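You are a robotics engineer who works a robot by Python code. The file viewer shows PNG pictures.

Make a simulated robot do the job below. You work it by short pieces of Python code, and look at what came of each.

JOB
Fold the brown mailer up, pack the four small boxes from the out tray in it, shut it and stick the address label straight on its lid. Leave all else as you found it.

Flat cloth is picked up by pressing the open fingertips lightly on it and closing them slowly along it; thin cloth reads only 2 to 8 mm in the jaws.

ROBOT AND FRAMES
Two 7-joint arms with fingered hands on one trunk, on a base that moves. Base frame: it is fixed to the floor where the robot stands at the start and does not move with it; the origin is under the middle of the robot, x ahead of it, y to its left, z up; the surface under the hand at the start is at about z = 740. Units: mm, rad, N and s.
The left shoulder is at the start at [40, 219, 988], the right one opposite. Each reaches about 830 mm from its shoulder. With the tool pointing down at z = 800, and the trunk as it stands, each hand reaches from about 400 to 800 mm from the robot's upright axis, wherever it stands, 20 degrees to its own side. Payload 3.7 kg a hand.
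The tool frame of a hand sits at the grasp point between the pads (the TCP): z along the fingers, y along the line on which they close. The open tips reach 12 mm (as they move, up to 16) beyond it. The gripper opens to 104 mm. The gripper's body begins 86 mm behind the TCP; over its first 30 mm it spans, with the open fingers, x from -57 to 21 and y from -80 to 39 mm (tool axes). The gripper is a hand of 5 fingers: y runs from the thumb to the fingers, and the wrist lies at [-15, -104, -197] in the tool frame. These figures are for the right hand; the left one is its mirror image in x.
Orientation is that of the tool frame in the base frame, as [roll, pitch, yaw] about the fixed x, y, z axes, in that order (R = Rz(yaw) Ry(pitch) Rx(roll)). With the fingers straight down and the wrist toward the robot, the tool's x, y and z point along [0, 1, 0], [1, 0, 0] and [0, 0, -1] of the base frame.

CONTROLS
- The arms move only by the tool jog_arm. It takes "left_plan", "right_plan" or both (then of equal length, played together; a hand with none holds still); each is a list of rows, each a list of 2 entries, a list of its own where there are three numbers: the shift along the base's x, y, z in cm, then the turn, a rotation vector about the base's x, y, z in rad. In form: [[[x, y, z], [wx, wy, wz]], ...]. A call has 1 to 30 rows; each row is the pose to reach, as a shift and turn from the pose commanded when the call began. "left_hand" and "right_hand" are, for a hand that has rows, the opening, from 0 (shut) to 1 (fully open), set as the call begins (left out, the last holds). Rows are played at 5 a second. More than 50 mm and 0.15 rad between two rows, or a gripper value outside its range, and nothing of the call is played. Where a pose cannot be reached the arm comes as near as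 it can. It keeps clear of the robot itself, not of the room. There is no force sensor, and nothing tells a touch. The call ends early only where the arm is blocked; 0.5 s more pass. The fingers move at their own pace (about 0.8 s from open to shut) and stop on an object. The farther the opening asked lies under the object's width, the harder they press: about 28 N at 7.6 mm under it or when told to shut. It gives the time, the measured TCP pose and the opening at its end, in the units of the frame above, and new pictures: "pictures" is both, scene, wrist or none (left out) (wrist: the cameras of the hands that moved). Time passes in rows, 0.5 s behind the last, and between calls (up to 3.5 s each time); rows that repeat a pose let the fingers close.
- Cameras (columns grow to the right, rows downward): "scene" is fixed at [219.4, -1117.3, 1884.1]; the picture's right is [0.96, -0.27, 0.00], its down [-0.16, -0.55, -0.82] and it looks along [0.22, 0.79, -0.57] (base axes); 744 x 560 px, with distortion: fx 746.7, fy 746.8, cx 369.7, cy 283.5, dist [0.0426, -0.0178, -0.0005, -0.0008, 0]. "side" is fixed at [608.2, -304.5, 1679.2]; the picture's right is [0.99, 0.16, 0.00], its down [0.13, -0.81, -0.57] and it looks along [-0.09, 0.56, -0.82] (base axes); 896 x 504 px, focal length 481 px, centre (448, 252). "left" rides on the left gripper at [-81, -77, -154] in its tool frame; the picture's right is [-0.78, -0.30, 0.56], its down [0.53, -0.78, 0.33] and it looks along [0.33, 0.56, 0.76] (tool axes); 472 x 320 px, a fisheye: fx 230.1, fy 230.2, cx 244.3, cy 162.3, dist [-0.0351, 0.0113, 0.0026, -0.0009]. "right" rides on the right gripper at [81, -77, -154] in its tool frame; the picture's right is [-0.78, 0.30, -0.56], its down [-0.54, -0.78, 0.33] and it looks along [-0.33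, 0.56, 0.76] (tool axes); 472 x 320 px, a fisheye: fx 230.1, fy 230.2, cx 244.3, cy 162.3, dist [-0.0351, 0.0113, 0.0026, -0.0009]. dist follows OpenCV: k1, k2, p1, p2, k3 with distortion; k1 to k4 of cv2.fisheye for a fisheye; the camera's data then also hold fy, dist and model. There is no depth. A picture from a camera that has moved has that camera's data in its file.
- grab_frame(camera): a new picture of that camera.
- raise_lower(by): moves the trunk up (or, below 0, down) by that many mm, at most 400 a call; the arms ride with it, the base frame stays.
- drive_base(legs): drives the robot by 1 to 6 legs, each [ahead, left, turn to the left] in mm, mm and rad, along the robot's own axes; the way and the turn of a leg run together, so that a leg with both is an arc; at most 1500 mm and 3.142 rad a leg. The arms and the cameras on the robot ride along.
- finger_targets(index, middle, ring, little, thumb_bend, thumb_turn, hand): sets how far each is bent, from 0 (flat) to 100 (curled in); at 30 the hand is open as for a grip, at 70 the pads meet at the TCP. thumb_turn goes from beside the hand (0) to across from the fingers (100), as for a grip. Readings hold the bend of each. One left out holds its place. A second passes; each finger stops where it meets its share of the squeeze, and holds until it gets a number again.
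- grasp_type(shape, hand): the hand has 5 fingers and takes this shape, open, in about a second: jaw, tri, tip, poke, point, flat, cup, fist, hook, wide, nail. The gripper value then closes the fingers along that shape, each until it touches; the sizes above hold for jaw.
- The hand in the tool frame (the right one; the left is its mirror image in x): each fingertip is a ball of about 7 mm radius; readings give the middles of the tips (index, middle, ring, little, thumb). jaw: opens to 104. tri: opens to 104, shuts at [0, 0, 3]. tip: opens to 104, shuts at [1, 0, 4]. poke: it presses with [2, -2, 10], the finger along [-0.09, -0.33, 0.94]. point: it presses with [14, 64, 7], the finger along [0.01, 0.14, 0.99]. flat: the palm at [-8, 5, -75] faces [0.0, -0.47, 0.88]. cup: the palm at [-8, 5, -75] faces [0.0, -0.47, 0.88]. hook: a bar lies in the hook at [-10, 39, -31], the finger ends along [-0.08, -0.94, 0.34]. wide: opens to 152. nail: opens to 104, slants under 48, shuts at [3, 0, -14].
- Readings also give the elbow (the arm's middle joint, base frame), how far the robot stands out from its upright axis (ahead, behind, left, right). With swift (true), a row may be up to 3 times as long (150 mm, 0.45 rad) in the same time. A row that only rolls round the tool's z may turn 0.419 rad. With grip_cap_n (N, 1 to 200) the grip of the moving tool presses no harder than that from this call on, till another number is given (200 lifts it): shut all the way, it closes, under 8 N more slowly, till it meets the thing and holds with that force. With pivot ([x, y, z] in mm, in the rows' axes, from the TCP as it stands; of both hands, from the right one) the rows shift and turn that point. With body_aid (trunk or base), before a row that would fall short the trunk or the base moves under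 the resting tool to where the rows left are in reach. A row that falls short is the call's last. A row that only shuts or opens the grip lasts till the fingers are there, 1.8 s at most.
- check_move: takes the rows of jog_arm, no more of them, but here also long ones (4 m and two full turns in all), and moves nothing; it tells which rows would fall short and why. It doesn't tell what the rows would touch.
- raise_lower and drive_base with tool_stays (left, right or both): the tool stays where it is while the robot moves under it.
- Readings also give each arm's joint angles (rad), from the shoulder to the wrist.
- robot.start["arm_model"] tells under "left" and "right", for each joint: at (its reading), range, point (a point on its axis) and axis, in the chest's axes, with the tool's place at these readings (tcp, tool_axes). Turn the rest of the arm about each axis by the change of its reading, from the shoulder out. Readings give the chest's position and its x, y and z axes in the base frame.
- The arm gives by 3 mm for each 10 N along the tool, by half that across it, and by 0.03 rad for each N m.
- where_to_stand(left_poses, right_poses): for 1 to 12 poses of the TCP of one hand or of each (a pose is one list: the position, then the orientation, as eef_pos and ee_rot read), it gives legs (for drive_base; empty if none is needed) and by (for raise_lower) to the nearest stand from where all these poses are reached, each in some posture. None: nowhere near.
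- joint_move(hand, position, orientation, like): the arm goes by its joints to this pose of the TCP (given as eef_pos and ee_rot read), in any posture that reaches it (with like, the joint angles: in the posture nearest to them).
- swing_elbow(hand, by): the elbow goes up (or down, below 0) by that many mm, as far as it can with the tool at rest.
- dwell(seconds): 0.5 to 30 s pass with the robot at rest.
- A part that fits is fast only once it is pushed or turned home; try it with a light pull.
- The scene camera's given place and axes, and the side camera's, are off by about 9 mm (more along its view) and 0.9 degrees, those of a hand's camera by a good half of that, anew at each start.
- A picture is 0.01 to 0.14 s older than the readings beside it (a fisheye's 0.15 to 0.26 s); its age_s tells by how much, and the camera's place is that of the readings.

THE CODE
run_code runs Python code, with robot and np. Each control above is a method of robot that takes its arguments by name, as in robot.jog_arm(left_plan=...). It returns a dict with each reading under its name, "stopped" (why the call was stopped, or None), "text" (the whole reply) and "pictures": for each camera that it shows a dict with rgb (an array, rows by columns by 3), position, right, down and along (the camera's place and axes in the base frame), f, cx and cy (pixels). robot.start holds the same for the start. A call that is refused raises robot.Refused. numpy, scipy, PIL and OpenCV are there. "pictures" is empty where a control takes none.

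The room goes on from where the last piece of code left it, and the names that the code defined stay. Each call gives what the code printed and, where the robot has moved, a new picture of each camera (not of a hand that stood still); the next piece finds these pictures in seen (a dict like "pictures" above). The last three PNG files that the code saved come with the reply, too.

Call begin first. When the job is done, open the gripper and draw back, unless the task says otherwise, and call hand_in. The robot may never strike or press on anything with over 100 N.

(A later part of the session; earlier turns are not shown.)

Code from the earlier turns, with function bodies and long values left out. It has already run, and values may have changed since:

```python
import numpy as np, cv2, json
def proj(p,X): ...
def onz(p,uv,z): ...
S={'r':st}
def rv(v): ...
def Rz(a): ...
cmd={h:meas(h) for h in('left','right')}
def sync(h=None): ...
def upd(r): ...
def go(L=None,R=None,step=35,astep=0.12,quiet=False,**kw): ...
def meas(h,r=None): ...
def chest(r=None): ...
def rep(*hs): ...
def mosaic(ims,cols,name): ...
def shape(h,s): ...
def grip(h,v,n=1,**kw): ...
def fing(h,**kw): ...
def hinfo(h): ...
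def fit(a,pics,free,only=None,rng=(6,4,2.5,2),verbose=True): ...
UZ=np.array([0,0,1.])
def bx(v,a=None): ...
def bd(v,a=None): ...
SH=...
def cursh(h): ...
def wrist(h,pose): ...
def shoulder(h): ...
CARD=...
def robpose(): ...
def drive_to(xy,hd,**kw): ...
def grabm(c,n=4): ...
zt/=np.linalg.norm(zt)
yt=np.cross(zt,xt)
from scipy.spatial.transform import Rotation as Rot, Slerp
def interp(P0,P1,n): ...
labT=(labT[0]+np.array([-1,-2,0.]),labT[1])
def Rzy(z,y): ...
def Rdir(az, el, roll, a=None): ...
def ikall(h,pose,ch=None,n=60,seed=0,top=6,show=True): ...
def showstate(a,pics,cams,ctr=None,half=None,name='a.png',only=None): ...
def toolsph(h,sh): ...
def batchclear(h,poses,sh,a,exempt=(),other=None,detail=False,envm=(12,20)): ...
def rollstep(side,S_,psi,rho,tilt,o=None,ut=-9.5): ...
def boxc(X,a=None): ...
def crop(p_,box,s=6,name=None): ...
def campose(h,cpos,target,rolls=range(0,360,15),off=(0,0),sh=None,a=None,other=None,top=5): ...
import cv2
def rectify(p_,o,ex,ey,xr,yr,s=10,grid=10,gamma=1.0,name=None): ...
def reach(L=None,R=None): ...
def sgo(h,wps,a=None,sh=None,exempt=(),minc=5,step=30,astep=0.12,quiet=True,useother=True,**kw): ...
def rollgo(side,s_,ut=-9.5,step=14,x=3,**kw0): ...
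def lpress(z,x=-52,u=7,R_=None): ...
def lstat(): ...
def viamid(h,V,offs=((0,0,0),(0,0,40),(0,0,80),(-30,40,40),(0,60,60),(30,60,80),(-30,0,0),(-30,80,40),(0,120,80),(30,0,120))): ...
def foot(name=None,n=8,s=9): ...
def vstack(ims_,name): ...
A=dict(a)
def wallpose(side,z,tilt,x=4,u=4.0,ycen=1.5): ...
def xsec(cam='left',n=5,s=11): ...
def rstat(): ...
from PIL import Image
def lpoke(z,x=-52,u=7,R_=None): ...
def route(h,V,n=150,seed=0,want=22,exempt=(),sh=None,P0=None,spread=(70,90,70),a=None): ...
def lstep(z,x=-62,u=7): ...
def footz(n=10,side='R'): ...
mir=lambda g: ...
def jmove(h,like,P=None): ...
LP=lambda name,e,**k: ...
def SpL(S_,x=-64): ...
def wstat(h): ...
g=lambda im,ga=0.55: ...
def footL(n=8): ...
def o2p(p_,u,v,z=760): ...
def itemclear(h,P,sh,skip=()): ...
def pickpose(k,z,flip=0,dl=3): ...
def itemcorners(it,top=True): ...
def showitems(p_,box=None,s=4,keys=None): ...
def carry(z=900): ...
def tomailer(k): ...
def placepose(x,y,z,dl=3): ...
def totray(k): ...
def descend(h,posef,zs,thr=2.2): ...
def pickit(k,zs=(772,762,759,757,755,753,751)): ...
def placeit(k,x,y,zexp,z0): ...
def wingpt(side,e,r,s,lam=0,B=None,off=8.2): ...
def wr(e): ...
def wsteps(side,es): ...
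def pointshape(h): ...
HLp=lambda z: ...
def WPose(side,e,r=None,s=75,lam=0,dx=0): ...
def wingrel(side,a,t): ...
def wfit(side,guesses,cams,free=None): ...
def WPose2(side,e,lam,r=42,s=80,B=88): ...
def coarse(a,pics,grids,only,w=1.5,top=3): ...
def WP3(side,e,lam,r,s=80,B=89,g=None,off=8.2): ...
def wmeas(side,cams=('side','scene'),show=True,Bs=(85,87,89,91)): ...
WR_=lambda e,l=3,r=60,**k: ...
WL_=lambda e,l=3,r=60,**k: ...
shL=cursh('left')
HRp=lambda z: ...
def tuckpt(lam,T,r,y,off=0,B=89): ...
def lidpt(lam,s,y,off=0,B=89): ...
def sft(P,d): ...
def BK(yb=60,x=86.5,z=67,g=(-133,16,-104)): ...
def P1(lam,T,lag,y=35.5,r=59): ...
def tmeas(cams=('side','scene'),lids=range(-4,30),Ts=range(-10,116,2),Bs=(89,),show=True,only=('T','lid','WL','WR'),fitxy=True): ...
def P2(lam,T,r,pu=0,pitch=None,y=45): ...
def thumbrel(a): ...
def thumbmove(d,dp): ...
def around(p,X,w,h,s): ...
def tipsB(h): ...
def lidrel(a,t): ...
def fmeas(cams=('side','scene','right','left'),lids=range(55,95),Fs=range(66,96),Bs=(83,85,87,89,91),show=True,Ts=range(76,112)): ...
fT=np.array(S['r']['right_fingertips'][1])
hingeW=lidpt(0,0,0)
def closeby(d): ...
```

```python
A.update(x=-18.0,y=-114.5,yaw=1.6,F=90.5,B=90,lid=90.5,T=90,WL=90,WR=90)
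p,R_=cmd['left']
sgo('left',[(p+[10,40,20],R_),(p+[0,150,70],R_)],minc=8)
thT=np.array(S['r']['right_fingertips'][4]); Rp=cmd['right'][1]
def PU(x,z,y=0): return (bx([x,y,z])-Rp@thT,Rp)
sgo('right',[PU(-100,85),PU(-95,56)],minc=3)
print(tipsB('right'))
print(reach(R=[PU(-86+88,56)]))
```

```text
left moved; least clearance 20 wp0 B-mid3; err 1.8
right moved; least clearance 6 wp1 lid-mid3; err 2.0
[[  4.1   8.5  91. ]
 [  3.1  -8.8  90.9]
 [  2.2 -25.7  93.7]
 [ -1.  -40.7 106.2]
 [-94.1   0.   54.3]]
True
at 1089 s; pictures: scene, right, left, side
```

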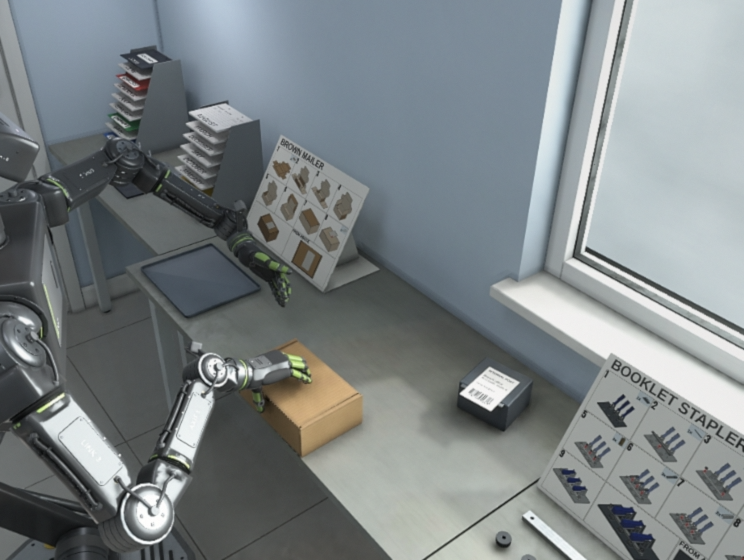

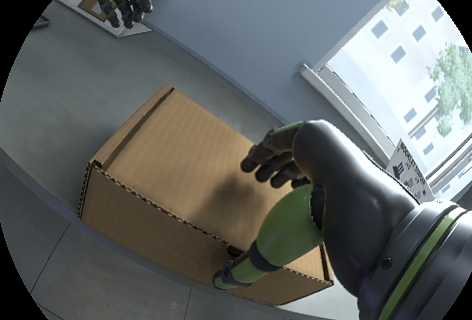

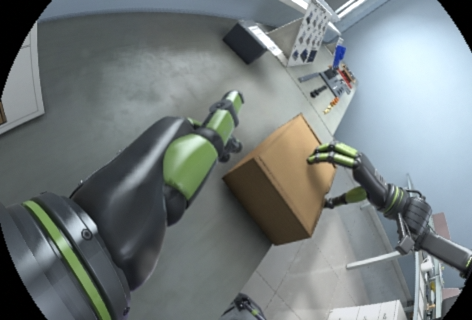

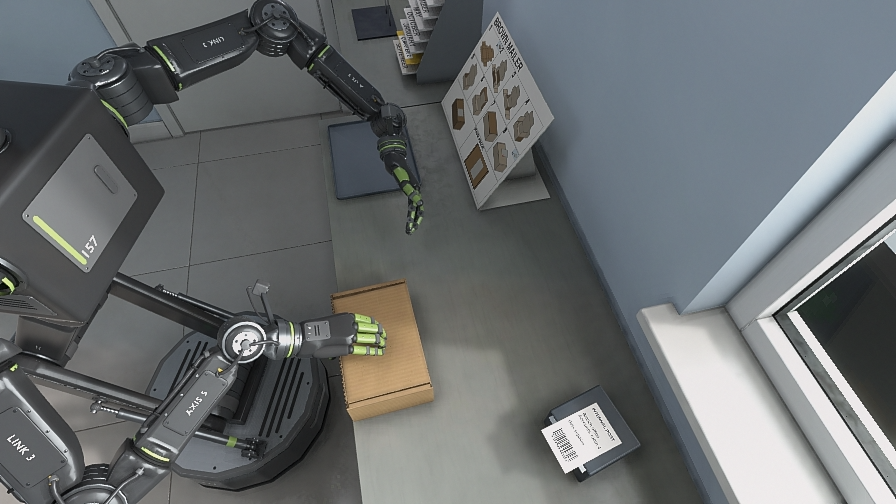

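```python
def around(p,X,half,s):
    uv=proj(p,np.array(X)); u=uv.mean(0); H,Wd=p['rgb'].shape[:2]
    x0=int(np.clip(u[0]-half,0,Wd-2*half)); y0=int(np.clip(u[1]-half,0,H-2*half)); b=(x0,y0,x0+2*half,y0+2*half)
    im=cv2.resize(np.ascontiguousarray(p['rgb'][y0:y0+2*half,x0:x0+2*half]).astype(np.uint8),None,fx=s,fy=s,interpolation=cv2.INTER_CUBIC)
    for q in uv: cv2.circle(im,(int(round((q[0]-x0+.5)*s)),int(round((q[1]-y0+.5)*s))),2,(255,0,0),-1)
    return b,im
go(R=[PU(-85,58),PU(-85+86,58)],step=5,quiet=True); rep('right')
go(R=[sft(cmd['right'],[-15,0,10]),sft(cmd['right'],[-30,0,70])],step=12,quiet=True)
A.update(x=68)
pics=[grabm(c) for c in ('side','scene')]
a=coarse(A,pics,{'x':np.arange(60,76,2),'y':np.arange(-122,-102,2),'yaw':np.arange(-6,8,1)},['base','SR','PR','PL','F','lid'])
a=fit(a,pics,['x','y','yaw'],only=['base','SR','PR','PL','F','lid'],verbose=False); A.update(a)
print({k:round(float(a[k]),1) for k in('x','y','yaw')}); showstate(a,pics,('side','scene'))
```

```text
right pos [  43.51 -109.56  822.8 ] err [ 0.99  0.77 -0.91] rerr [0.06 0.15 0.13] w 87.4 q [0.73, 0.38, -1.02, 1.66, 0.12, -0.91, 0.8] elb [-374. -288.  925.]
[(np.float32(0.223), (np.int64(74), np.int64(-122), np.int64(-6))), (np.float32(0.223), (np.int64(72), np.int64(-122), np.int64(-6))), (np.float32(0.22), (np.int64(72), np.int64(-122), np.int64(-5)))]
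{'x': 72.0, 'y': -121.7, 'yaw': -6.4}
at 1096 s; pictures: scene, right, side, a.png
```

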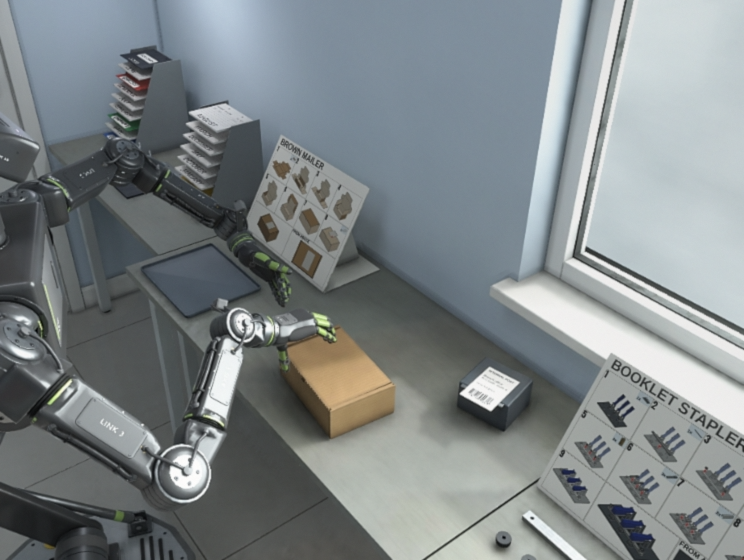

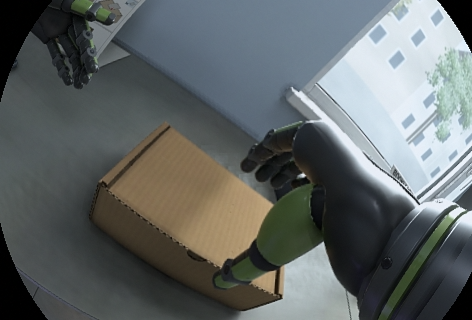

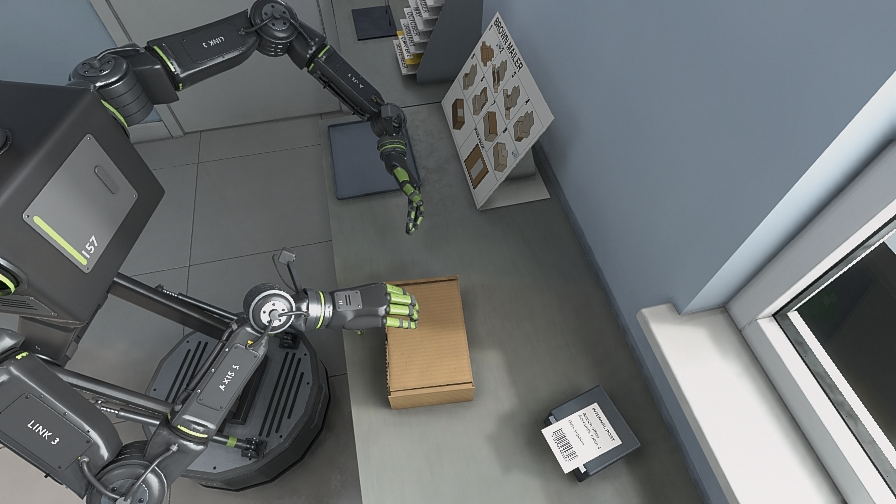

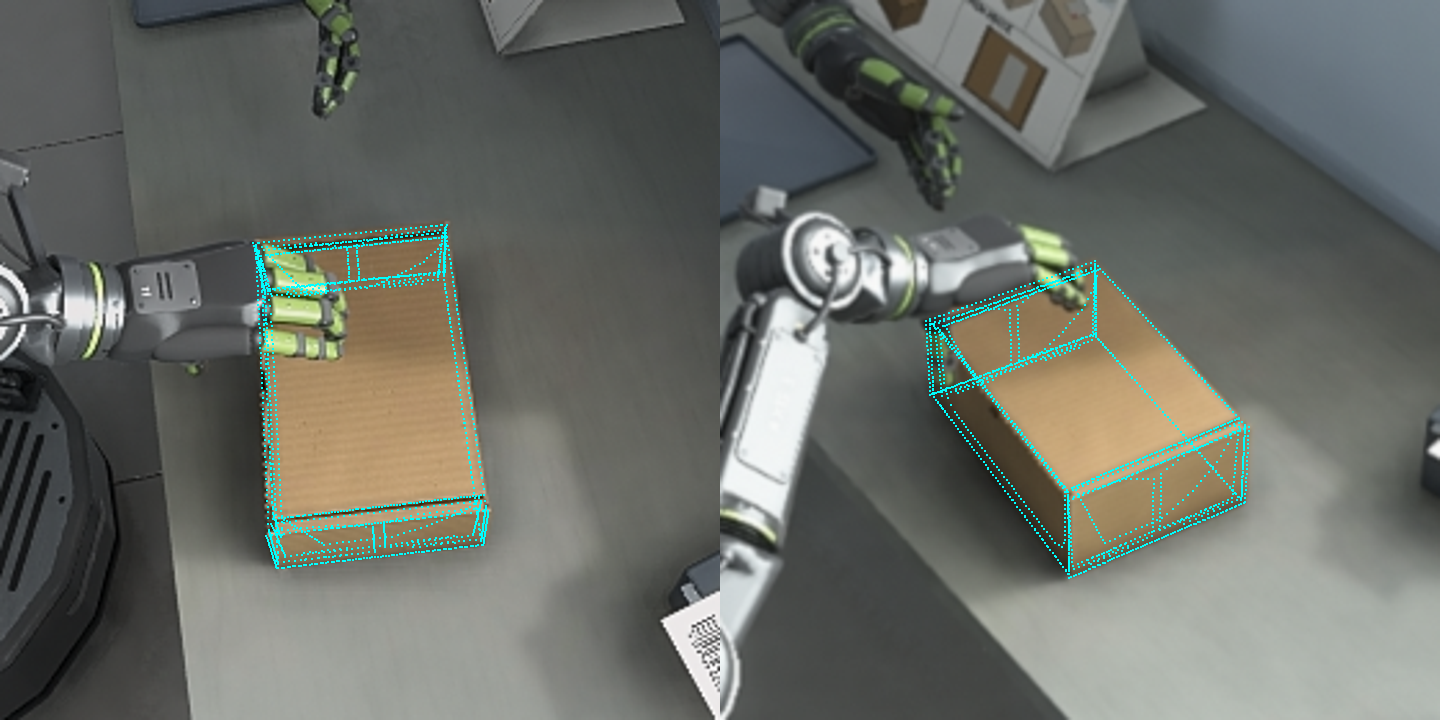

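```python
C_=np.array(CARD); print(C_.round())
cc=C_.mean(0); n_=np.cross(C_[1]-C_[0],C_[3]-C_[0]); n_/=np.linalg.norm(n_); n_*=-np.sign(n_[0]); print(cc,n_)
ps=grabm('scene'); 
o_,dv=campose(ps)[0],None
# card point under the label picture
def oncard(p,uv):
    a0=onz(p,uv,740); a1=onz(p,uv,900); a0=np.array(a0).ravel(); a1=np.array(a1).ravel(); t=((cc-a0)@n_)/((a1-a0)@n_); return a0+t*(a1-a0)
tg=oncard(ps,np.array([307.,258.])); print(tg)
camT=np.array([-81,-77,-154.]); alT=np.array([0.33,0.56,0.76]); rtT=np.array([-0.78,-0.30,0.56]); dnT=np.array([0.53,-0.78,0.33])
best=[]
shL=cursh('left')
for az in range(-90,60,15):
  for el in (0,15,30,45,60):
    for roll in range(-120,61,30):
      R_=Rdir(az,el,roll)
      for dist,dy in ((150,0),(180,0),(160,-60),(160,60)):
        cp=tg+n_*dist+np.array([0,dy,0]); P=(cp-R_@camT,R_)
        d=R_.T@(tg-cp); d/=np.linalg.norm(d); u=d@rtT/(d@alT); v=d@dnT/(d@alT)
        if d@alT<0.75 or u<0.15 and v>-0.35 or abs(v)>0.5: continue
        dw=np.linalg.norm(wrist('left',P)-shoulder('left'))
        if not 310<dw<570: continue
        b,w=batchclear('left',[P],shL,A,(),None,True)
        if b[0]>12: best.append((Rot.from_matrix(R_@cmd['left'][1].T).magnitude(),az,el,roll,dist,dy,round(u,2),round(v,2),round(b[0]),w[0],P))
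best.sort(key=lambda t:t[0]+t[4]/200)
for b in best[:8]: print(b[:-1],b[-1][0].round())
```

```text
[[ 421.  627. 1000.]
 [ 412.  199. 1010.]
 [ 273.  209.  743.]
 [ 274.  632.  740.]]
[345.06 416.9  873.26] [-0.87  0.03  0.49]
Traceback (most recent call last):
  File "code288", line 4, in <module>
    o_,dv=campose(ps)[0],None
          ~~~~~~~^^^^
TypeError: campose() missing 2 required positional arguments: 'cpos' and 'target'
at 1096 s; pictures: none, as the robot has not moved
```

```python
def oncard(p,uv):
    a0=np.array(onz(p,uv,740)).ravel(); a1=np.array(onz(p,uv,900)).ravel(); t=((cc-a0)@n_)/((a1-a0)@n_); return a0+t*(a1-a0)
tg=oncard(ps,np.array([307.,258.])); print(tg)
camT=np.array([-81,-77,-154.]); alT=np.array([0.33,0.56,0.76]); rtT=np.array([-0.78,-0.30,0.56]); dnT=np.array([0.53,-0.78,0.33])
best=[]
shL=cursh('left')
for az in range(-90,60,15):
  for el in (0,15,30,45,60):
    for roll in range(-120,61,30):
      R_=Rdir(az,el,roll)
      for dist,dy in ((150,0),(190,0),(170,-60),(170,60)):
        cp=tg+n_*dist+np.array([0,dy,0]); P=(cp-R_@camT,R_)
        d=R_.T@(tg-cp); d/=np.linalg.norm(d); u=d@rtT/(d@alT); v=d@dnT/(d@alT)
        if d@alT<0.7 or (u<0.2 and v>-0.35) or abs(v)>0.5: continue
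        dw=np.linalg.norm(wrist('left',P)-shoulder('left'))
        if not 310<dw<570: continue
        b,w=batchclear('left',[P],shL,A,(),None,True)
        if b[0]>12: best.append((Rot.from_matrix(R_@cmd['left'][1].T).magnitude(),az,el,roll,dist,dy,round(u,2),round(v,2),round(b[0]),w[0],P))
best.sort(key=lambda t:t[0]+t[4]/200)
for b in best[:8]: print(b[:-1],b[-1][0].round())
```

```text
[292.55 313.84 786.96]
(1.8571715149022645, 15, 60, -30, 190, 0, np.float64(0.94), np.float64(-0.27), 17, 'card-idx3') [210. 442. 760.]
(2.0225613125632016, 45, 60, 0, 170, -60, np.float64(0.65), np.float64(-0.32), 26, 'card-idx3') [207. 412. 776.]
(1.9797793557236691, 15, 45, -30, 190, 0, np.float64(0.98), np.float64(0.09), 19, 'card-idx3') [237. 446. 790.]
(2.179793443455573, 30, 45, -30, 170, -60, np.float64(0.78), np.float64(0.05), 19, 'tray-flange') [218. 409. 780.]
(2.2126366994199804, 45, 45, 0, 170, -60, np.float64(0.86), np.float64(-0.06), 44, 'card-idx3') [222. 424. 816.]
(2.2513431257372476, 30, 30, 0, 170, -60, np.float64(0.77), np.float64(0.36), 31, 'card-idx3') [270. 402. 861.]
(2.339100381559888, 45, 30, 30, 170, -60, np.float64(0.92), np.float64(0.11), 27, 'card-idx3') [271. 400. 887.]
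at 1096 s; pictures: none, as the robot has not moved
```

```python
ex_=(C_[2]-C_[3]); ex_/=np.linalg.norm(ex_); ey_=np.cross(n_,ex_); ey_*=np.sign(ey_[2])
ims=[rectify(grabm(c,4),C_[3],ex_,ey_,(205,430),(0,125),s=5,grid=0) for c in ('scene','side')]
mosaic(ims,1,'a.png')
```

```text
at 1096 s; pictures: a.png
```

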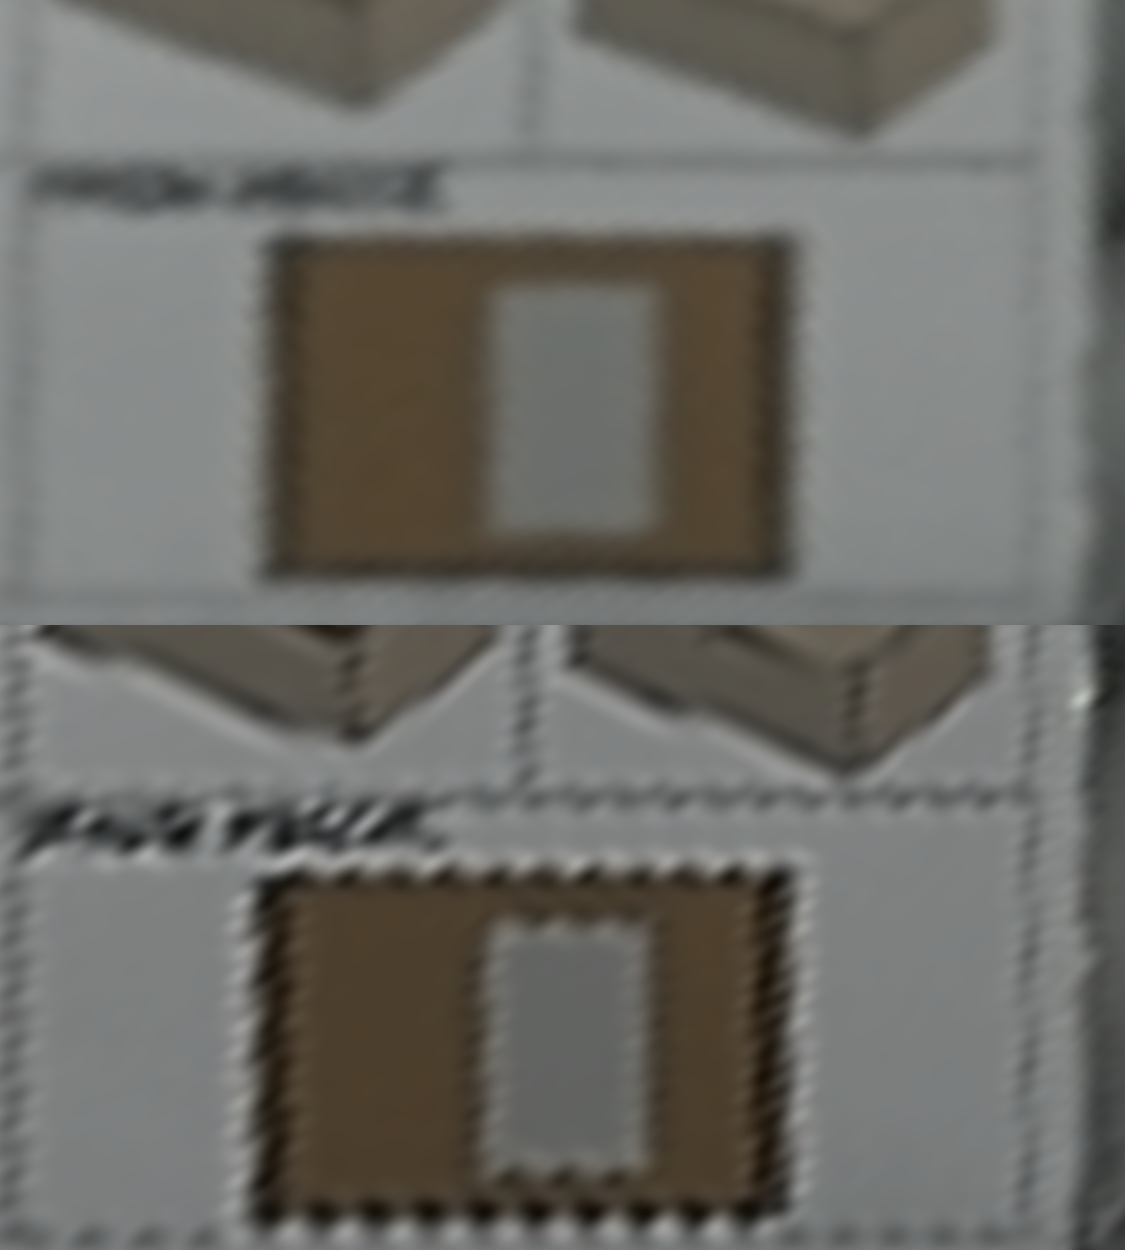

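```python
for h in ('left','right'):
    P=meas(h); ps=[(P[0]+[-dx,0,0],P[1]) for dx in range(0,130,10)]
    b,w=batchclear(h,ps,cursh(h),A,(),None,True); print(h,b.min().round(),w[b.argmin()])
upd(robot.drive_base(legs=[[-260*np.cos(np.radians(20)),-260*np.sin(np.radians(20)),0]])); sync(); print(robpose())
drive_to((-760,-230),0)
shape('right','tri'); grip('right',0.3,3,grip_cap_n=6); hinfo('right')
shape('left','poke'); hinfo('left')
rep('left','right')
Ct,r,nm=toolsph('right',np.array(SH['tri0'],float))
for c,r_,n in zip(Ct,r,nm):
    if n.startswith('th'): print(n,c.round(1),r_)
```

```text
left 87.0 table-lit3
right 96.0 torso-wrist
(array([-761.6 ,   98.42]), np.float64(-20.26653505558135))
robot (array([-760.89, -236.34]), np.float64(-0.04112488746329035)) chest [-757.83 -234.66 1144.6 ]
right tri w 31.8 bend [58.0, 58.0, 95.0, 96.0, 58.0, 100.0] tips [[8.2, 22.5, 4.5], [-8.5, 23.0, 4.3], [-24.5, -6.2, -56.4], [-36.7, -8.2, -61.1], [0.1, -22.3, 2.6]]
left poke w 0.0 bend [70.0, 90.0, 93.0, 93.0, 100.0, 95.0] tips [[-1.8, 2.4, 3.6], [9.0, -4.1, -41.6], [24.9, -7.3, -51.6], [36.9, -9.1, -57.0], [-10.3, 0.4, -38.9]]
left pos [-267.35  -21.11  886.5 ] err [-0.31  0.56 -0.1 ] rerr [0. 0. 0.] w 0.0 q [1.55, 0.96, -2.24, 1.31, 0.23, 0.9, 2.6] elb [-528.  236. 1129.]
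right pos [-208.34 -254.02  893.  ] err [-0.35  0.47  0.2 ] rerr [0. 0. 0.] w 31.8 q [0.78, 0.45, -0.97, 1.89, 0.22, -1.12, 0.78] elb [-507. -578.  944.]
th1 [   5.  -22. -105.] 14.0
th1 [  4.8 -21.3 -99.6] 13.7
th1 [  4.5 -20.6 -94.3] 13.400000000000002
th1 [  4.3 -19.9 -88.9] 13.1
th1 [  4.  -19.2 -83.6] 12.8
th1 [  3.8 -18.5 -78.2] 12.5
th1 [  3.5 -17.8 -72.9] 12.2
th1 [  3.3 -17.1 -67.5] 11.9
th1 [  3.  -16.5 -62.2] 11.6
th1 [  2.8 -15.8 -56.8] 11.3
th1 [  2.5 -15.1 -51.5] 11.0
th2 [  2.5 -15.1 -51.5] 9.5
th2 [  2.3 -14.4 -46. ] 9.416666666666668
th2 [  2.  -13.7 -40.6] 9.333333333333334
th2 [  1.8 -12.9 -35.1] 9.25
th2 [  1.5 -12.2 -29.7] 9.166666666666668
th2 [  1.3 -11.5 -24.2] 9.083333333333332
th2 [  1.  -10.8 -18.8] 9.0
th3 [  1.  -10.8 -18.8] 8.5
th3 [  0.8 -10.1 -13.3] 8.25
th3 [ 0.5 -9.4 -7.9] 8.0
th3 [ 0.3 -8.7 -2.4] 7.75
th3 [-0. -8.  3.] 7.5
at 1105 s; pictures: scene, right, left, side
```

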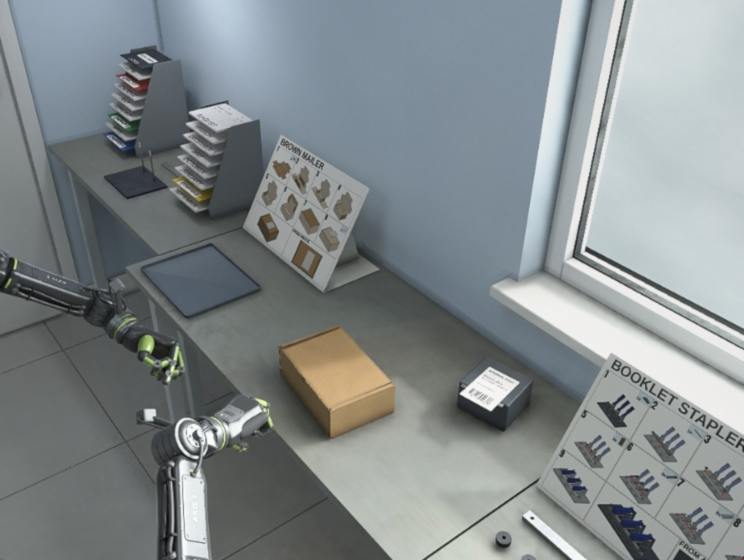

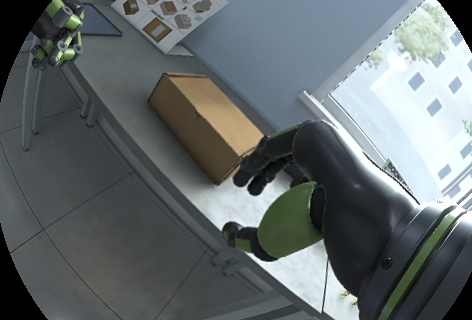

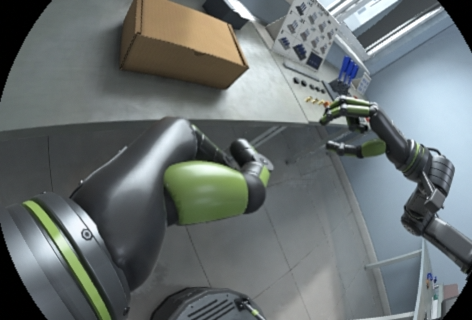

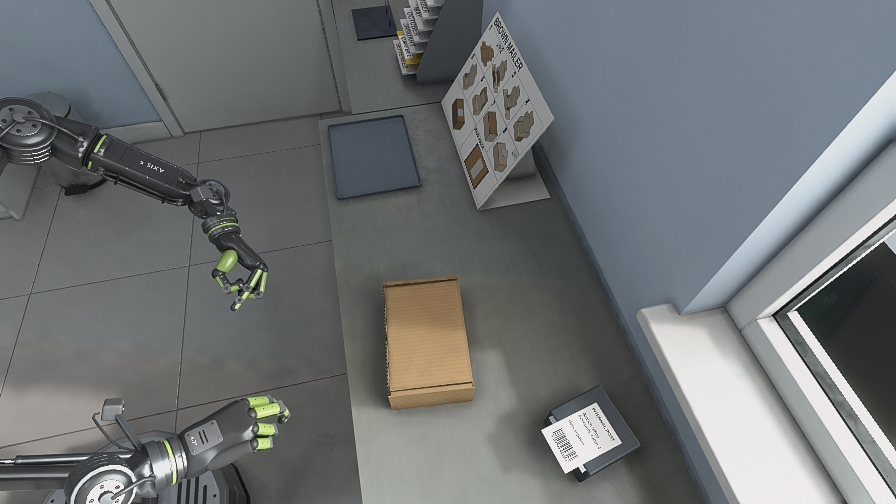

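```python
pics0=[grabm(c,4) for c in ('side','scene')]
a=fit(dict(A),pics0,['x','y','yaw'],only=['base','SR','PR','PL','F','lid'],verbose=False); A.update(a)
print({k:round(float(a[k]),2) for k in('x','y','yaw')})
def lidview(p,z=81,s=4,grid=20): return rectify(p,bx([0,0,z]),bd([0,-1,0]),bd([1,0,0]),(-135,135),(-95,95),s=s,grid=grid)
def labview(p,s=4): return rectify(p,labT[0],-yt,zt,(-60,60),(-30,160),s=s,grid=10)
ims=[lidview(p) for p in pics0]+[labview(p) for p in pics0]
M=Image.new('RGB',(1080+480,1520)); M.paste(ims[0],(0,0)); M.paste(ims[1],(0,760)); M.paste(ims[2],(1080,0)); M.paste(ims[3],(1080,760)); M.save('a.png')
PIN=np.array([0,-1.,3.])
def Rpitch(zdir,phi):
    z=zdir*np.cos(np.radians(phi))-UZ*np.sin(np.radians(phi)); y=UZ*np.cos(np.radians(phi))+zdir*np.sin(np.radians(phi)); return Rzy(z,y)
def GL(phi=23,s=13,dz=0): R_=Rpitch(zt,phi); return (labT[0]+s*zt+[0,0,dz]-R_@PIN,R_)
LZ=81.0
def LayP(phi,tau,sp=13,dz=0):
    far=bx([58,-19.4,LZ+dz]); d=bd([1,0,0]); R_=Rpitch(d,phi); p=far-(115-sp)*(d*np.cos(np.radians(tau))-UZ*np.sin(np.radians(tau))); return (p-R_@PIN,R_)
rob=np.array([-460,-230.]); shR_=np.array([rob[0]+40,rob[1]-219,1090]); shL_=np.array([rob[0]+40,rob[1]+219,1090])
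for phi in (20,23,26):
    b,w=batchclear('right',[GL(phi)],cursh('right'),A,(('label','*'),('torso','*')),None,True,envm=(0,0)); print('grasp',phi,b.round(),w,wrist('right',GL(phi)).round(),np.linalg.norm(wrist('right',GL(phi))-shR_).round())
for phi,tau in ((23,23),(23,12),(18,12),(15,12),(18,10)):
    P=LayP(phi,tau); b,w=batchclear('right',[P],np.array(SH['tri0'],float),A,(),None,True,envm=(0,0)); print('lay',phi,tau,b.round(),w,wrist('right',P).round(),np.linalg.norm(wrist('right',P)-shR_).round())
PKL=np.array(S['r']['left_fingertips'][0]); res=[]
for az in (-30,-50,-70,-90,-110):
    for el in (50,60,70,80,90):
        for roll in (-30,0,30):
            R_=Rdir(az,el,roll); P=(bx([46,-19.4,LZ+10])-R_@PKL,R_)
            b,w=batchclear('left',[P],cursh('left'),A,(('lid','idx3'),),(LayP(20,14),np.array(SH['tri0'],float)),True)
            b2,w2=batchclear('left',[P],cursh('left'),None,(),(LayP(20,14),np.array(SH['tri0'],float)),True)
            fd=R_@np.array([0.09,-0.33,0.94])
            res.append((az,el,roll,round(b[0]),w[0],round(b2[0]),w2[0],round(np.linalg.norm(wrist('left',P)-shL_)),round(np.degrees(np.arccos(-fd[2])))))
for r_ in res:
    if r_[2]==0 and r_[-1]<25: print(r_)
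```

```text
{'x': 71.75, 'y': -121.65, 'yaw': -6.3}
grasp 20 [-0.] ['table-wrist'] [  38. -446.  788.] 549.0
grasp 23 [11.] ['table-wrist'] [  37. -446.  799.] 541.0
grasp 26 [14.] ['disp-idx3'] [  36. -446.  811.] 535.0
lay 23 23 [27.] ['lid-th3'] [-191. -127.  845.] 465.0
lay 23 12 [8.] ['lid-th3'] [-197. -127.  827.] 472.0
lay 18 12 [8.] ['lid-th3'] [-194. -127.  807.] 485.0
lay 15 12 [8.] ['lid-th3'] [-192. -127.  795.] 492.0
lay 18 10 [5.] ['lid-th3'] [-195. -127.  804.] 486.0
(-30, 50, 0, -20, 'other-cam', -20, 'other-cam', 413, 21)
(-30, 60, 0, -8, 'other-cam', -8, 'other-cam', 414, 12)
(-30, 70, 0, 9, 'other-th1', 9, 'other-th1', 423, 5)
(-30, 80, 0, 18, 'other-th1', 18, 'other-th1', 442, 11)
(-30, 90, 0, 18, 'lid-idx2', 29, 'other-th1', 467, 20)
(-50, 50, 0, 13, 'lid-th2', 27, 'other-th2', 468, 21)
(-50, 60, 0, 19, 'lid-idx2', 23, 'other-cam', 465, 12)
(-50, 70, 0, 19, 'lid-idx2', 27, 'other-cam', 468, 5)
(-50, 80, 0, 19, 'lid-idx2', 32, 'other-th2', 478, 11)
(-50, 90, 0, 18, 'lid-idx2', 38, 'other-th2', 495, 20)
(-70, 50, 0, 13, 'lid-th2', 43, 'other-th2', 536, 21)
(-70, 60, 0, 19, 'lid-idx2', 43, 'other-th2', 527, 12)
(-70, 70, 0, 19, 'lid-idx2', 43, 'other-th2', 524, 5)
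(-70, 80, 0, 19, 'lid-idx2', 44, 'other-th2', 525, 11)
(-70, 90, 0, 18, 'lid-idx2', 45, 'other-th2', 530, 20)
(-90, 50, 0, 13, 'lid-th2', 55, 'other-th3', 605, 21)
(-90, 60, 0, 19, 'lid-idx2', 55, 'other-th3', 592, 12)
(-90, 70, 0, 19, 'lid-idx2', 54, 'other-th3', 581, 5)
(-90, 80, 0, 19, 'lid-idx2', 54, 'other-th2', 573, 11)
(-90, 90, 0, 18, 'lid-idx2', 53, 'other-th2', 567, 20)
(-110, 50, 0, 13, 'lid-th2', 61, 'other-idx2', 668, 21)
(-110, 60, 0, 19, 'lid-idx2', 59, 'other-idx2', 651, 12)
(-110, 70, 0, 19, 'lid-idx2', 58, 'other-idx2', 634, 5)
(-110, 80, 0, 19, 'lid-idx2', 55, 'other-idx2', 618, 11)
(-110, 90, 0, 18, 'lid-idx2', 53, 'other-idx1', 602, 20)
at 1105 s; pictures: a.png
```

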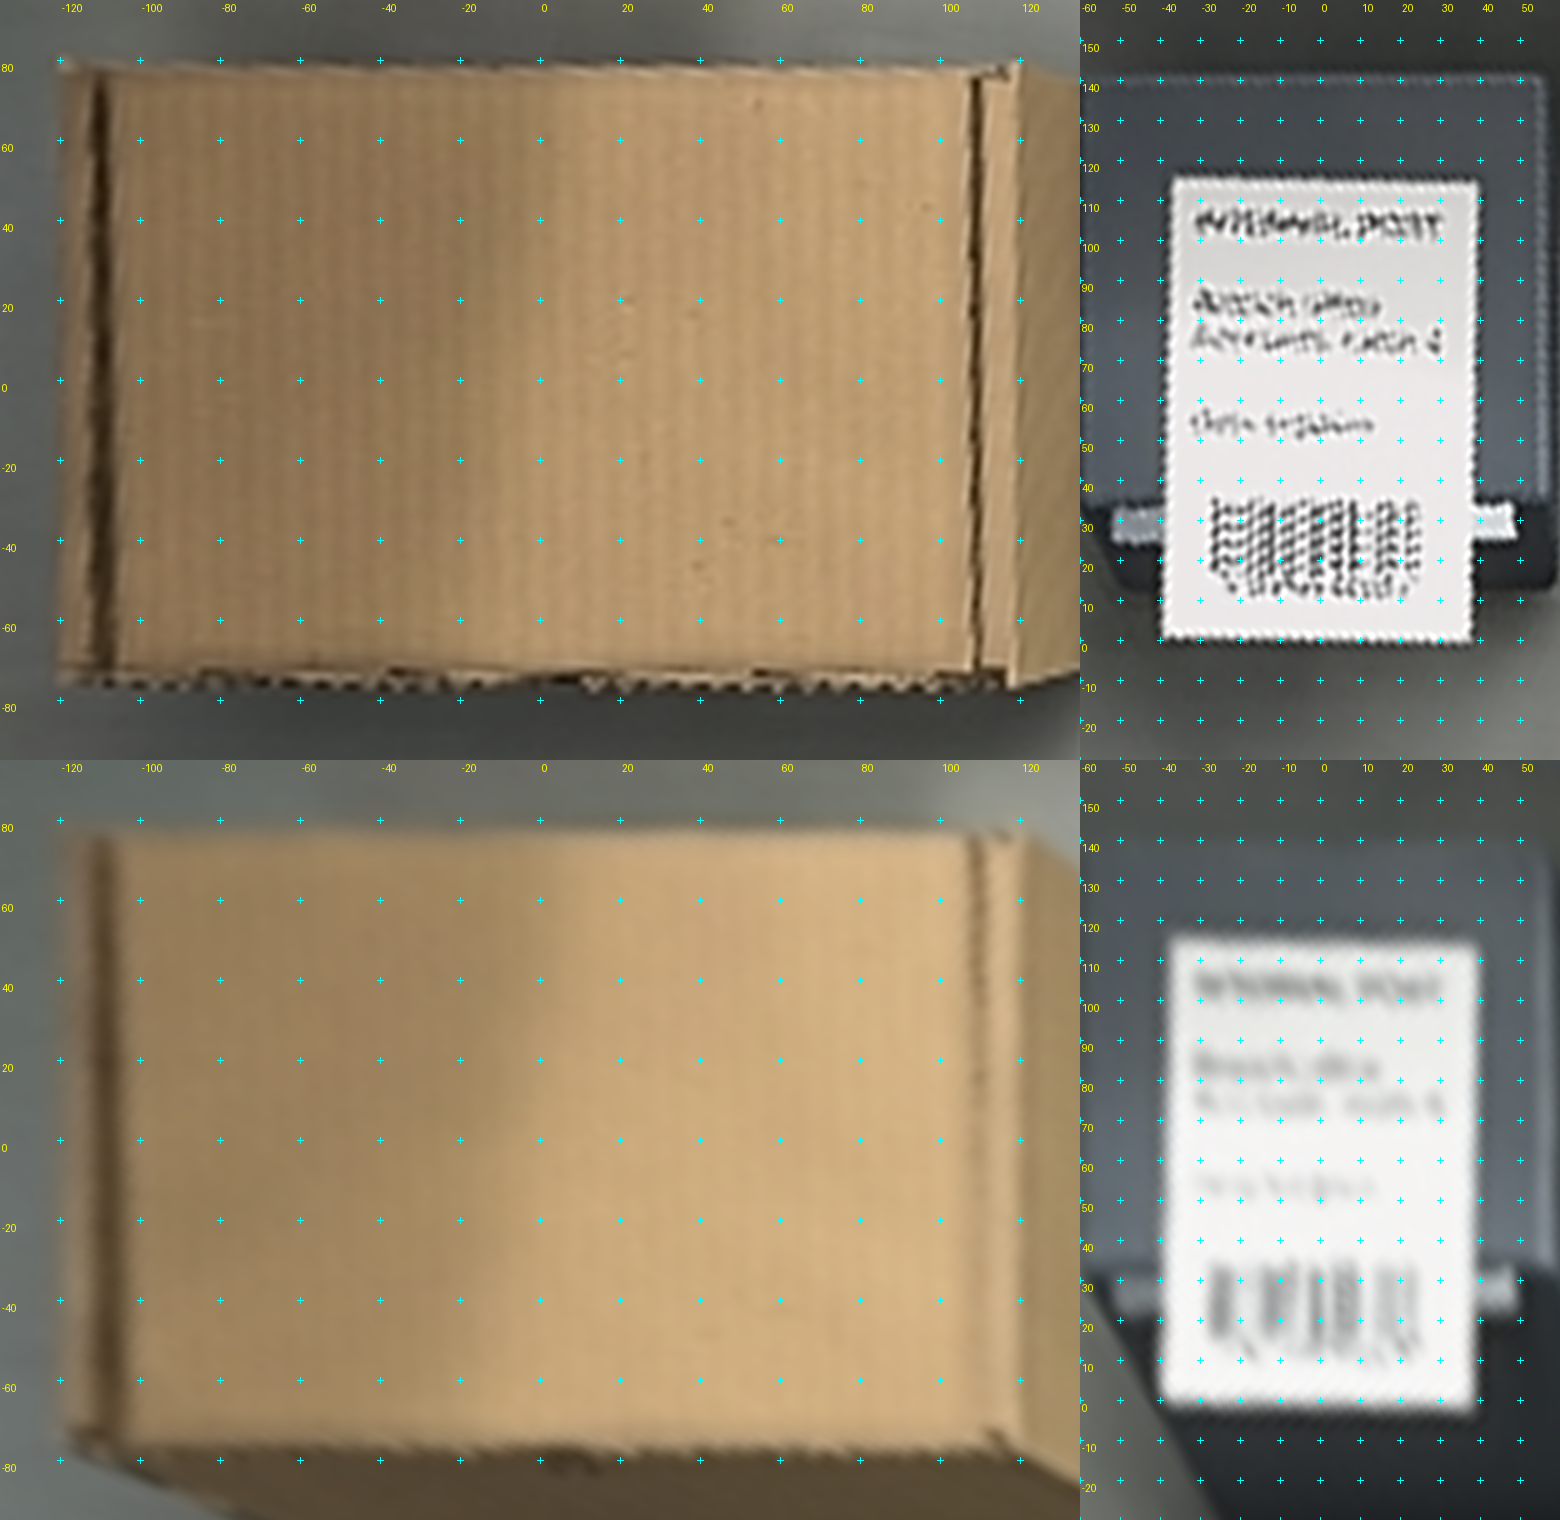

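```python
A['yaw']=-6.05
Rz1=Rz(-1.1); labT2=(labT[0]+yt*0.8+zt*-0.3,Rz1@labT[1]); zt2=labT2[1][:,2]; yt2=labT2[1][:,1]
def GL(phi=25,s=13,dz=0): R_=Rpitch(zt2,phi); return (labT2[0]+s*zt2+[0,0,dz]-R_@PIN,R_)
def PK(x,y,z,g=(-65,68,0)): R_=Rdir(*g); return (bx([x,y,z])-R_@PKL,R_)
upd(robot.raise_lower(by=-50)); sync(); print(chest()[0])
D0=np.array([-300,0,0.])
VR=sft(GL(),D0-zt2*90+[0,0,35]); VL=sft(PK(46,-19.4,LZ+10),D0+[-30,150,70])
sgo('right',route('right',VR,n=40)); rep('right')
print(VL[0], np.linalg.norm(wrist('left',VL)-shoulder('left')))
b,w=batchclear('left',interp(cmd['left'],VL,10),cursh('left'),A,(),(meas('right'),cursh('right')),True); print(b.round(),w)
print(reach(L=[VL]))
```

```text
[-758.35 -233.27 1094.3 ]
route clear 22 table-mid3
right moved; least clearance 96 wp2 table-th3; err 1.5
right pos [-138.82 -400.43  852.2 ] err [ 0.02 -1.17 -0.97] rerr [-0.08 -0.2  -0.08] w 31.9 q [0.2, 0.24, -0.22, 1.65, -0.96, -0.04, 1.23] elb [-636. -525.  793.]
[-214.01    8.17  904.44] 506.37551632341615
[119. 123. 132. 144. 159. 174. 186. 192. 193. 195.] ['table-palm' 'table-palm' 'table-palm' 'table-palm' 'table-palm' 'table-lit1' 'table-lit1' 'table-idx3' 'table-idx3' 'table-idx3']
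True
at 1109 s; pictures: scene, right, left, side
```

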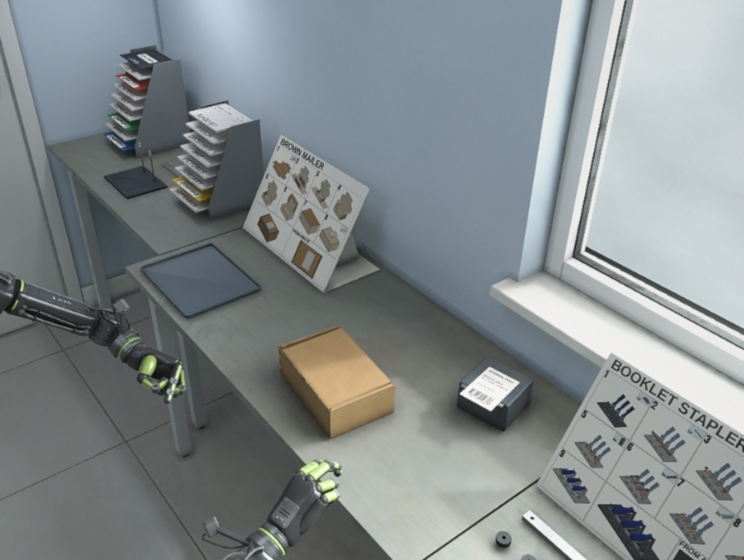

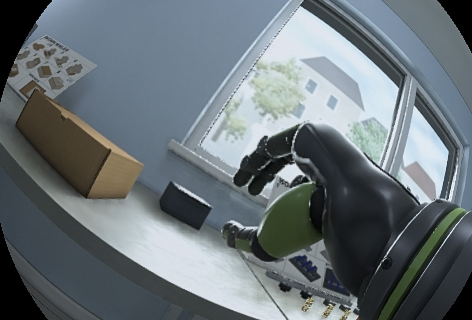

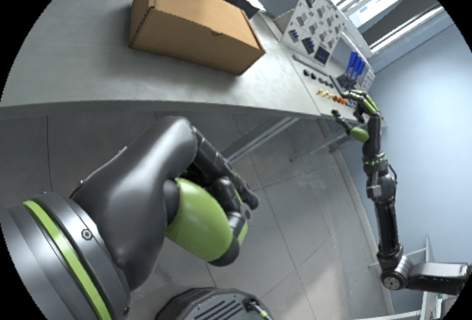

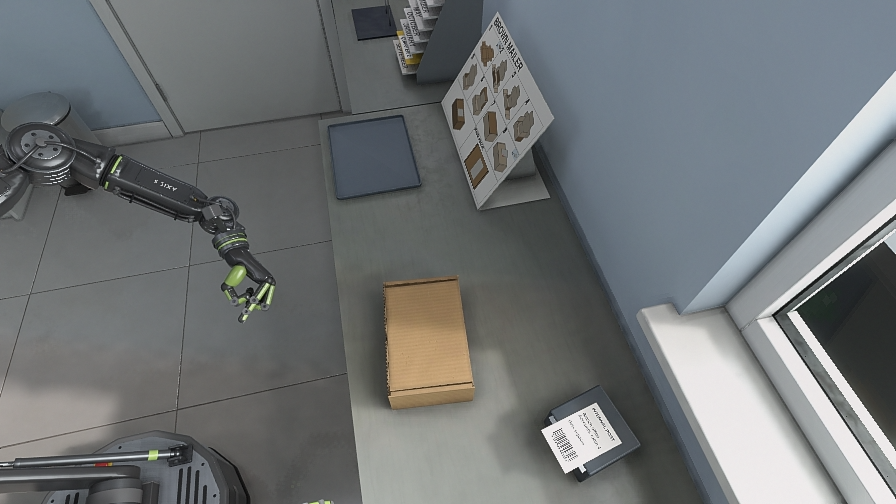

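```python
upd(robot.swing_elbow(hand='right',by=110)); rep('right')
o=ikall('left',VL,n=40,top=8)
```

```text
right pos [-138.37 -400.4   852.4 ] err [ 0.46 -1.14 -0.77] rerr [-0.08 -0.2  -0.13] w 31.9 q [0.67, 0.75, -1.15, 1.65, -1.2, -0.73, 2.12] elb [-563. -658.  908.]
margin 1.01 [ 1.45  1.02 -1.53  1.32 -0.65  0.99  1.86] elbow [-540.  243. 1072.]
margin 0.94 [ 1.26  1.   -1.23  1.32 -0.83  1.07  1.95] elbow [-541.  240. 1043.]
margin 0.92 [ 1.22  0.99 -1.16  1.32 -0.87  1.09  1.97] elbow [-542.  238. 1035.]
margin 0.88 [ 1.15  0.97 -1.04  1.32 -0.95  1.12  2.01] elbow [-541.  235. 1023.]
margin 0.88 [ 1.14  0.97 -1.04  1.32 -0.95  1.12  2.01] elbow [-541.  235. 1023.]
margin 0.82 [ 1.05  0.93 -0.86  1.32 -1.06  1.19  2.05] elbow [-540.  228. 1004.]
margin 0.77 [ 0.99  0.9  -0.76  1.32 -1.13  1.23  2.08] elbow [-539.  223.  992.]
margin 0.71 [ 0.93  0.85 -0.62  1.32  1.92 -1.3  -1.04] elbow [-537.  213.  976.]
at 1110 s; pictures: scene, side
```

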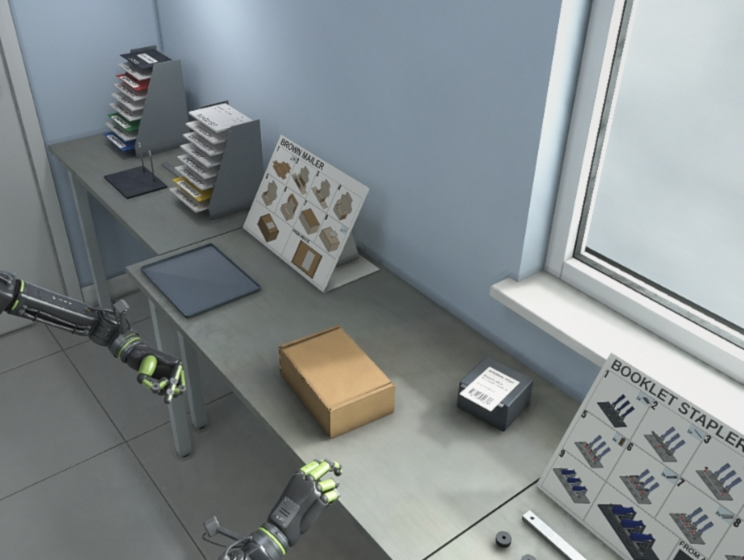

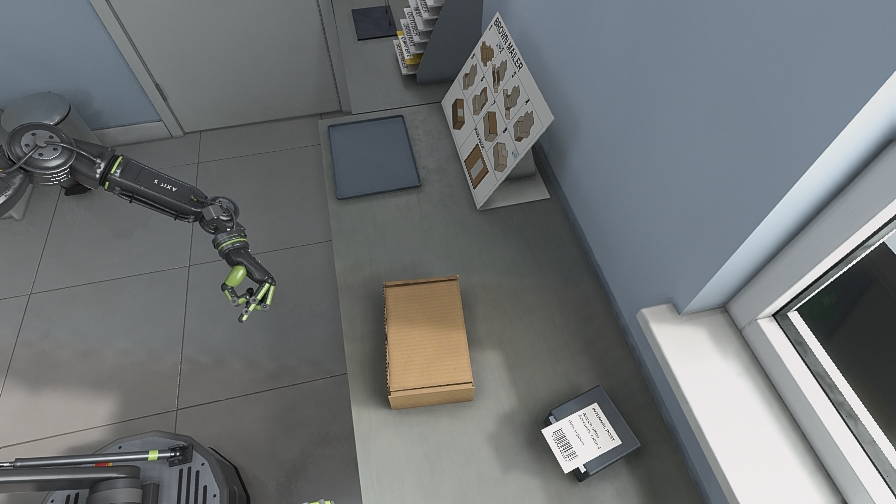

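```python
sgo('left',[VL]); rep('left')
seq=[GL(),sft(GL(),[0,0,70]),sft(GL(),[-110,60,80]),LayP(23,23,dz=40),LayP(23,23),LayP(18,12),sft(LayP(18,12),[-50,0,0])]
for P in seq:
    sgo('right',[sft(P,D0)]); rep('right')
sgo('right',[sft(seq[3],D0),sft(seq[2],D0),VR]); rep('right'); print(chest()[0])
```

```text
left moved; least clearance 119 wp0 table-palm; err 1.4
left pos [-212.94    8.17  903.5 ] err [ 1.07  0.   -0.94] rerr [-0.25 -0.09 -0.2 ] w 0.0 q [1.75, 0.98, -2.03, 1.33, -0.3, 0.9, 1.64] elb [-533.  237. 1126.]
right moved; least clearance 47 wp0 table-th3; err 1.3
right pos [ -50.55 -380.26  819.4 ] err [0.25 0.34 1.23] rerr [-0.15 -0.1  -0.19] w 31.9 q [0.81, 0.48, -1.19, 1.12, -1.49, -0.64, 2.48] elb [-505. -580.  906.]
right moved; least clearance 61 wp0 table-th3; err 1.7
right pos [ -49.47 -379.73  887.6 ] err [ 1.33  0.87 -0.57] rerr [-0.12 -0.27 -0.25] w 31.9 q [0.85, 0.56, -1.11, 1.33, -1.2, -0.56, 2.17] elb [-504. -608.  918.]
right moved; least clearance 118 wp0 table-th3; err 1.9
right pos [-161.94 -319.16  898.4 ] err [-1.15  1.44  0.23] rerr [-0.14 -0.15 -0.25] w 31.9 q [0.71, 0.62, -1.16, 1.8, -0.97, -0.85, 1.76] elb [-542. -627.  901.]
right moved; least clearance 86 wp0 torso-wrist; err 4.2
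right pos [-269.17 -135.1   900.3 ] err [-0.83  1.81 -3.65] rerr [ 0.12  0.03 -0.28] w 31.9 q [0.62, -0.06, -1.38, 1.6, -1.2, -1.54, 1.39] elb [-535. -414.  844.]
right moved; least clearance 86 wp0 torso-wrist; err 1.2
right pos [-268.17 -135.83  863.4 ] err [ 0.17  1.08 -0.55] rerr [ 0.15 -0.2   0.  ] w 31.9 q [0.69, -0.05, -1.52, 1.51, -1.14, -1.62, 1.54] elb [-521. -421.  854.]
right moved; least clearance 84 wp0 torso-wrist; err 2.3
right pos [-274.39 -134.38  843.8 ] err [-0.02  1.89 -1.29] rerr [-0.08 -0.22 -0.28] w 31.9 q [0.66, -0.06, -1.57, 1.39, -1.24, -1.64, 1.65] elb [-527. -414.  845.]
right moved; least clearance 37 wp0 torso-wrist; err 2.9
right pos [-326.51 -134.37  845.4 ] err [-2.15  1.9   0.31] rerr [-0.04  0.12 -0.11] w 31.9 q [0.56, -0.05, -1.59, 1.51, -1.34, -1.69, 1.55] elb [-553. -421.  829.]
right moved; least clearance 43 wp0 torso-wrist; err 1.0
right pos [-139.74 -399.52  853.4 ] err [-0.9  -0.26  0.23] rerr [ 0.03  0.12 -0.3 ] w 31.9 q [0.78, 0.78, -1.32, 1.64, -1.17, -0.83, 2.18] elb [-547. -662.  931.]
[-759.19 -235.08 1098.5 ]
at 1126 s; pictures: scene, left, side
```

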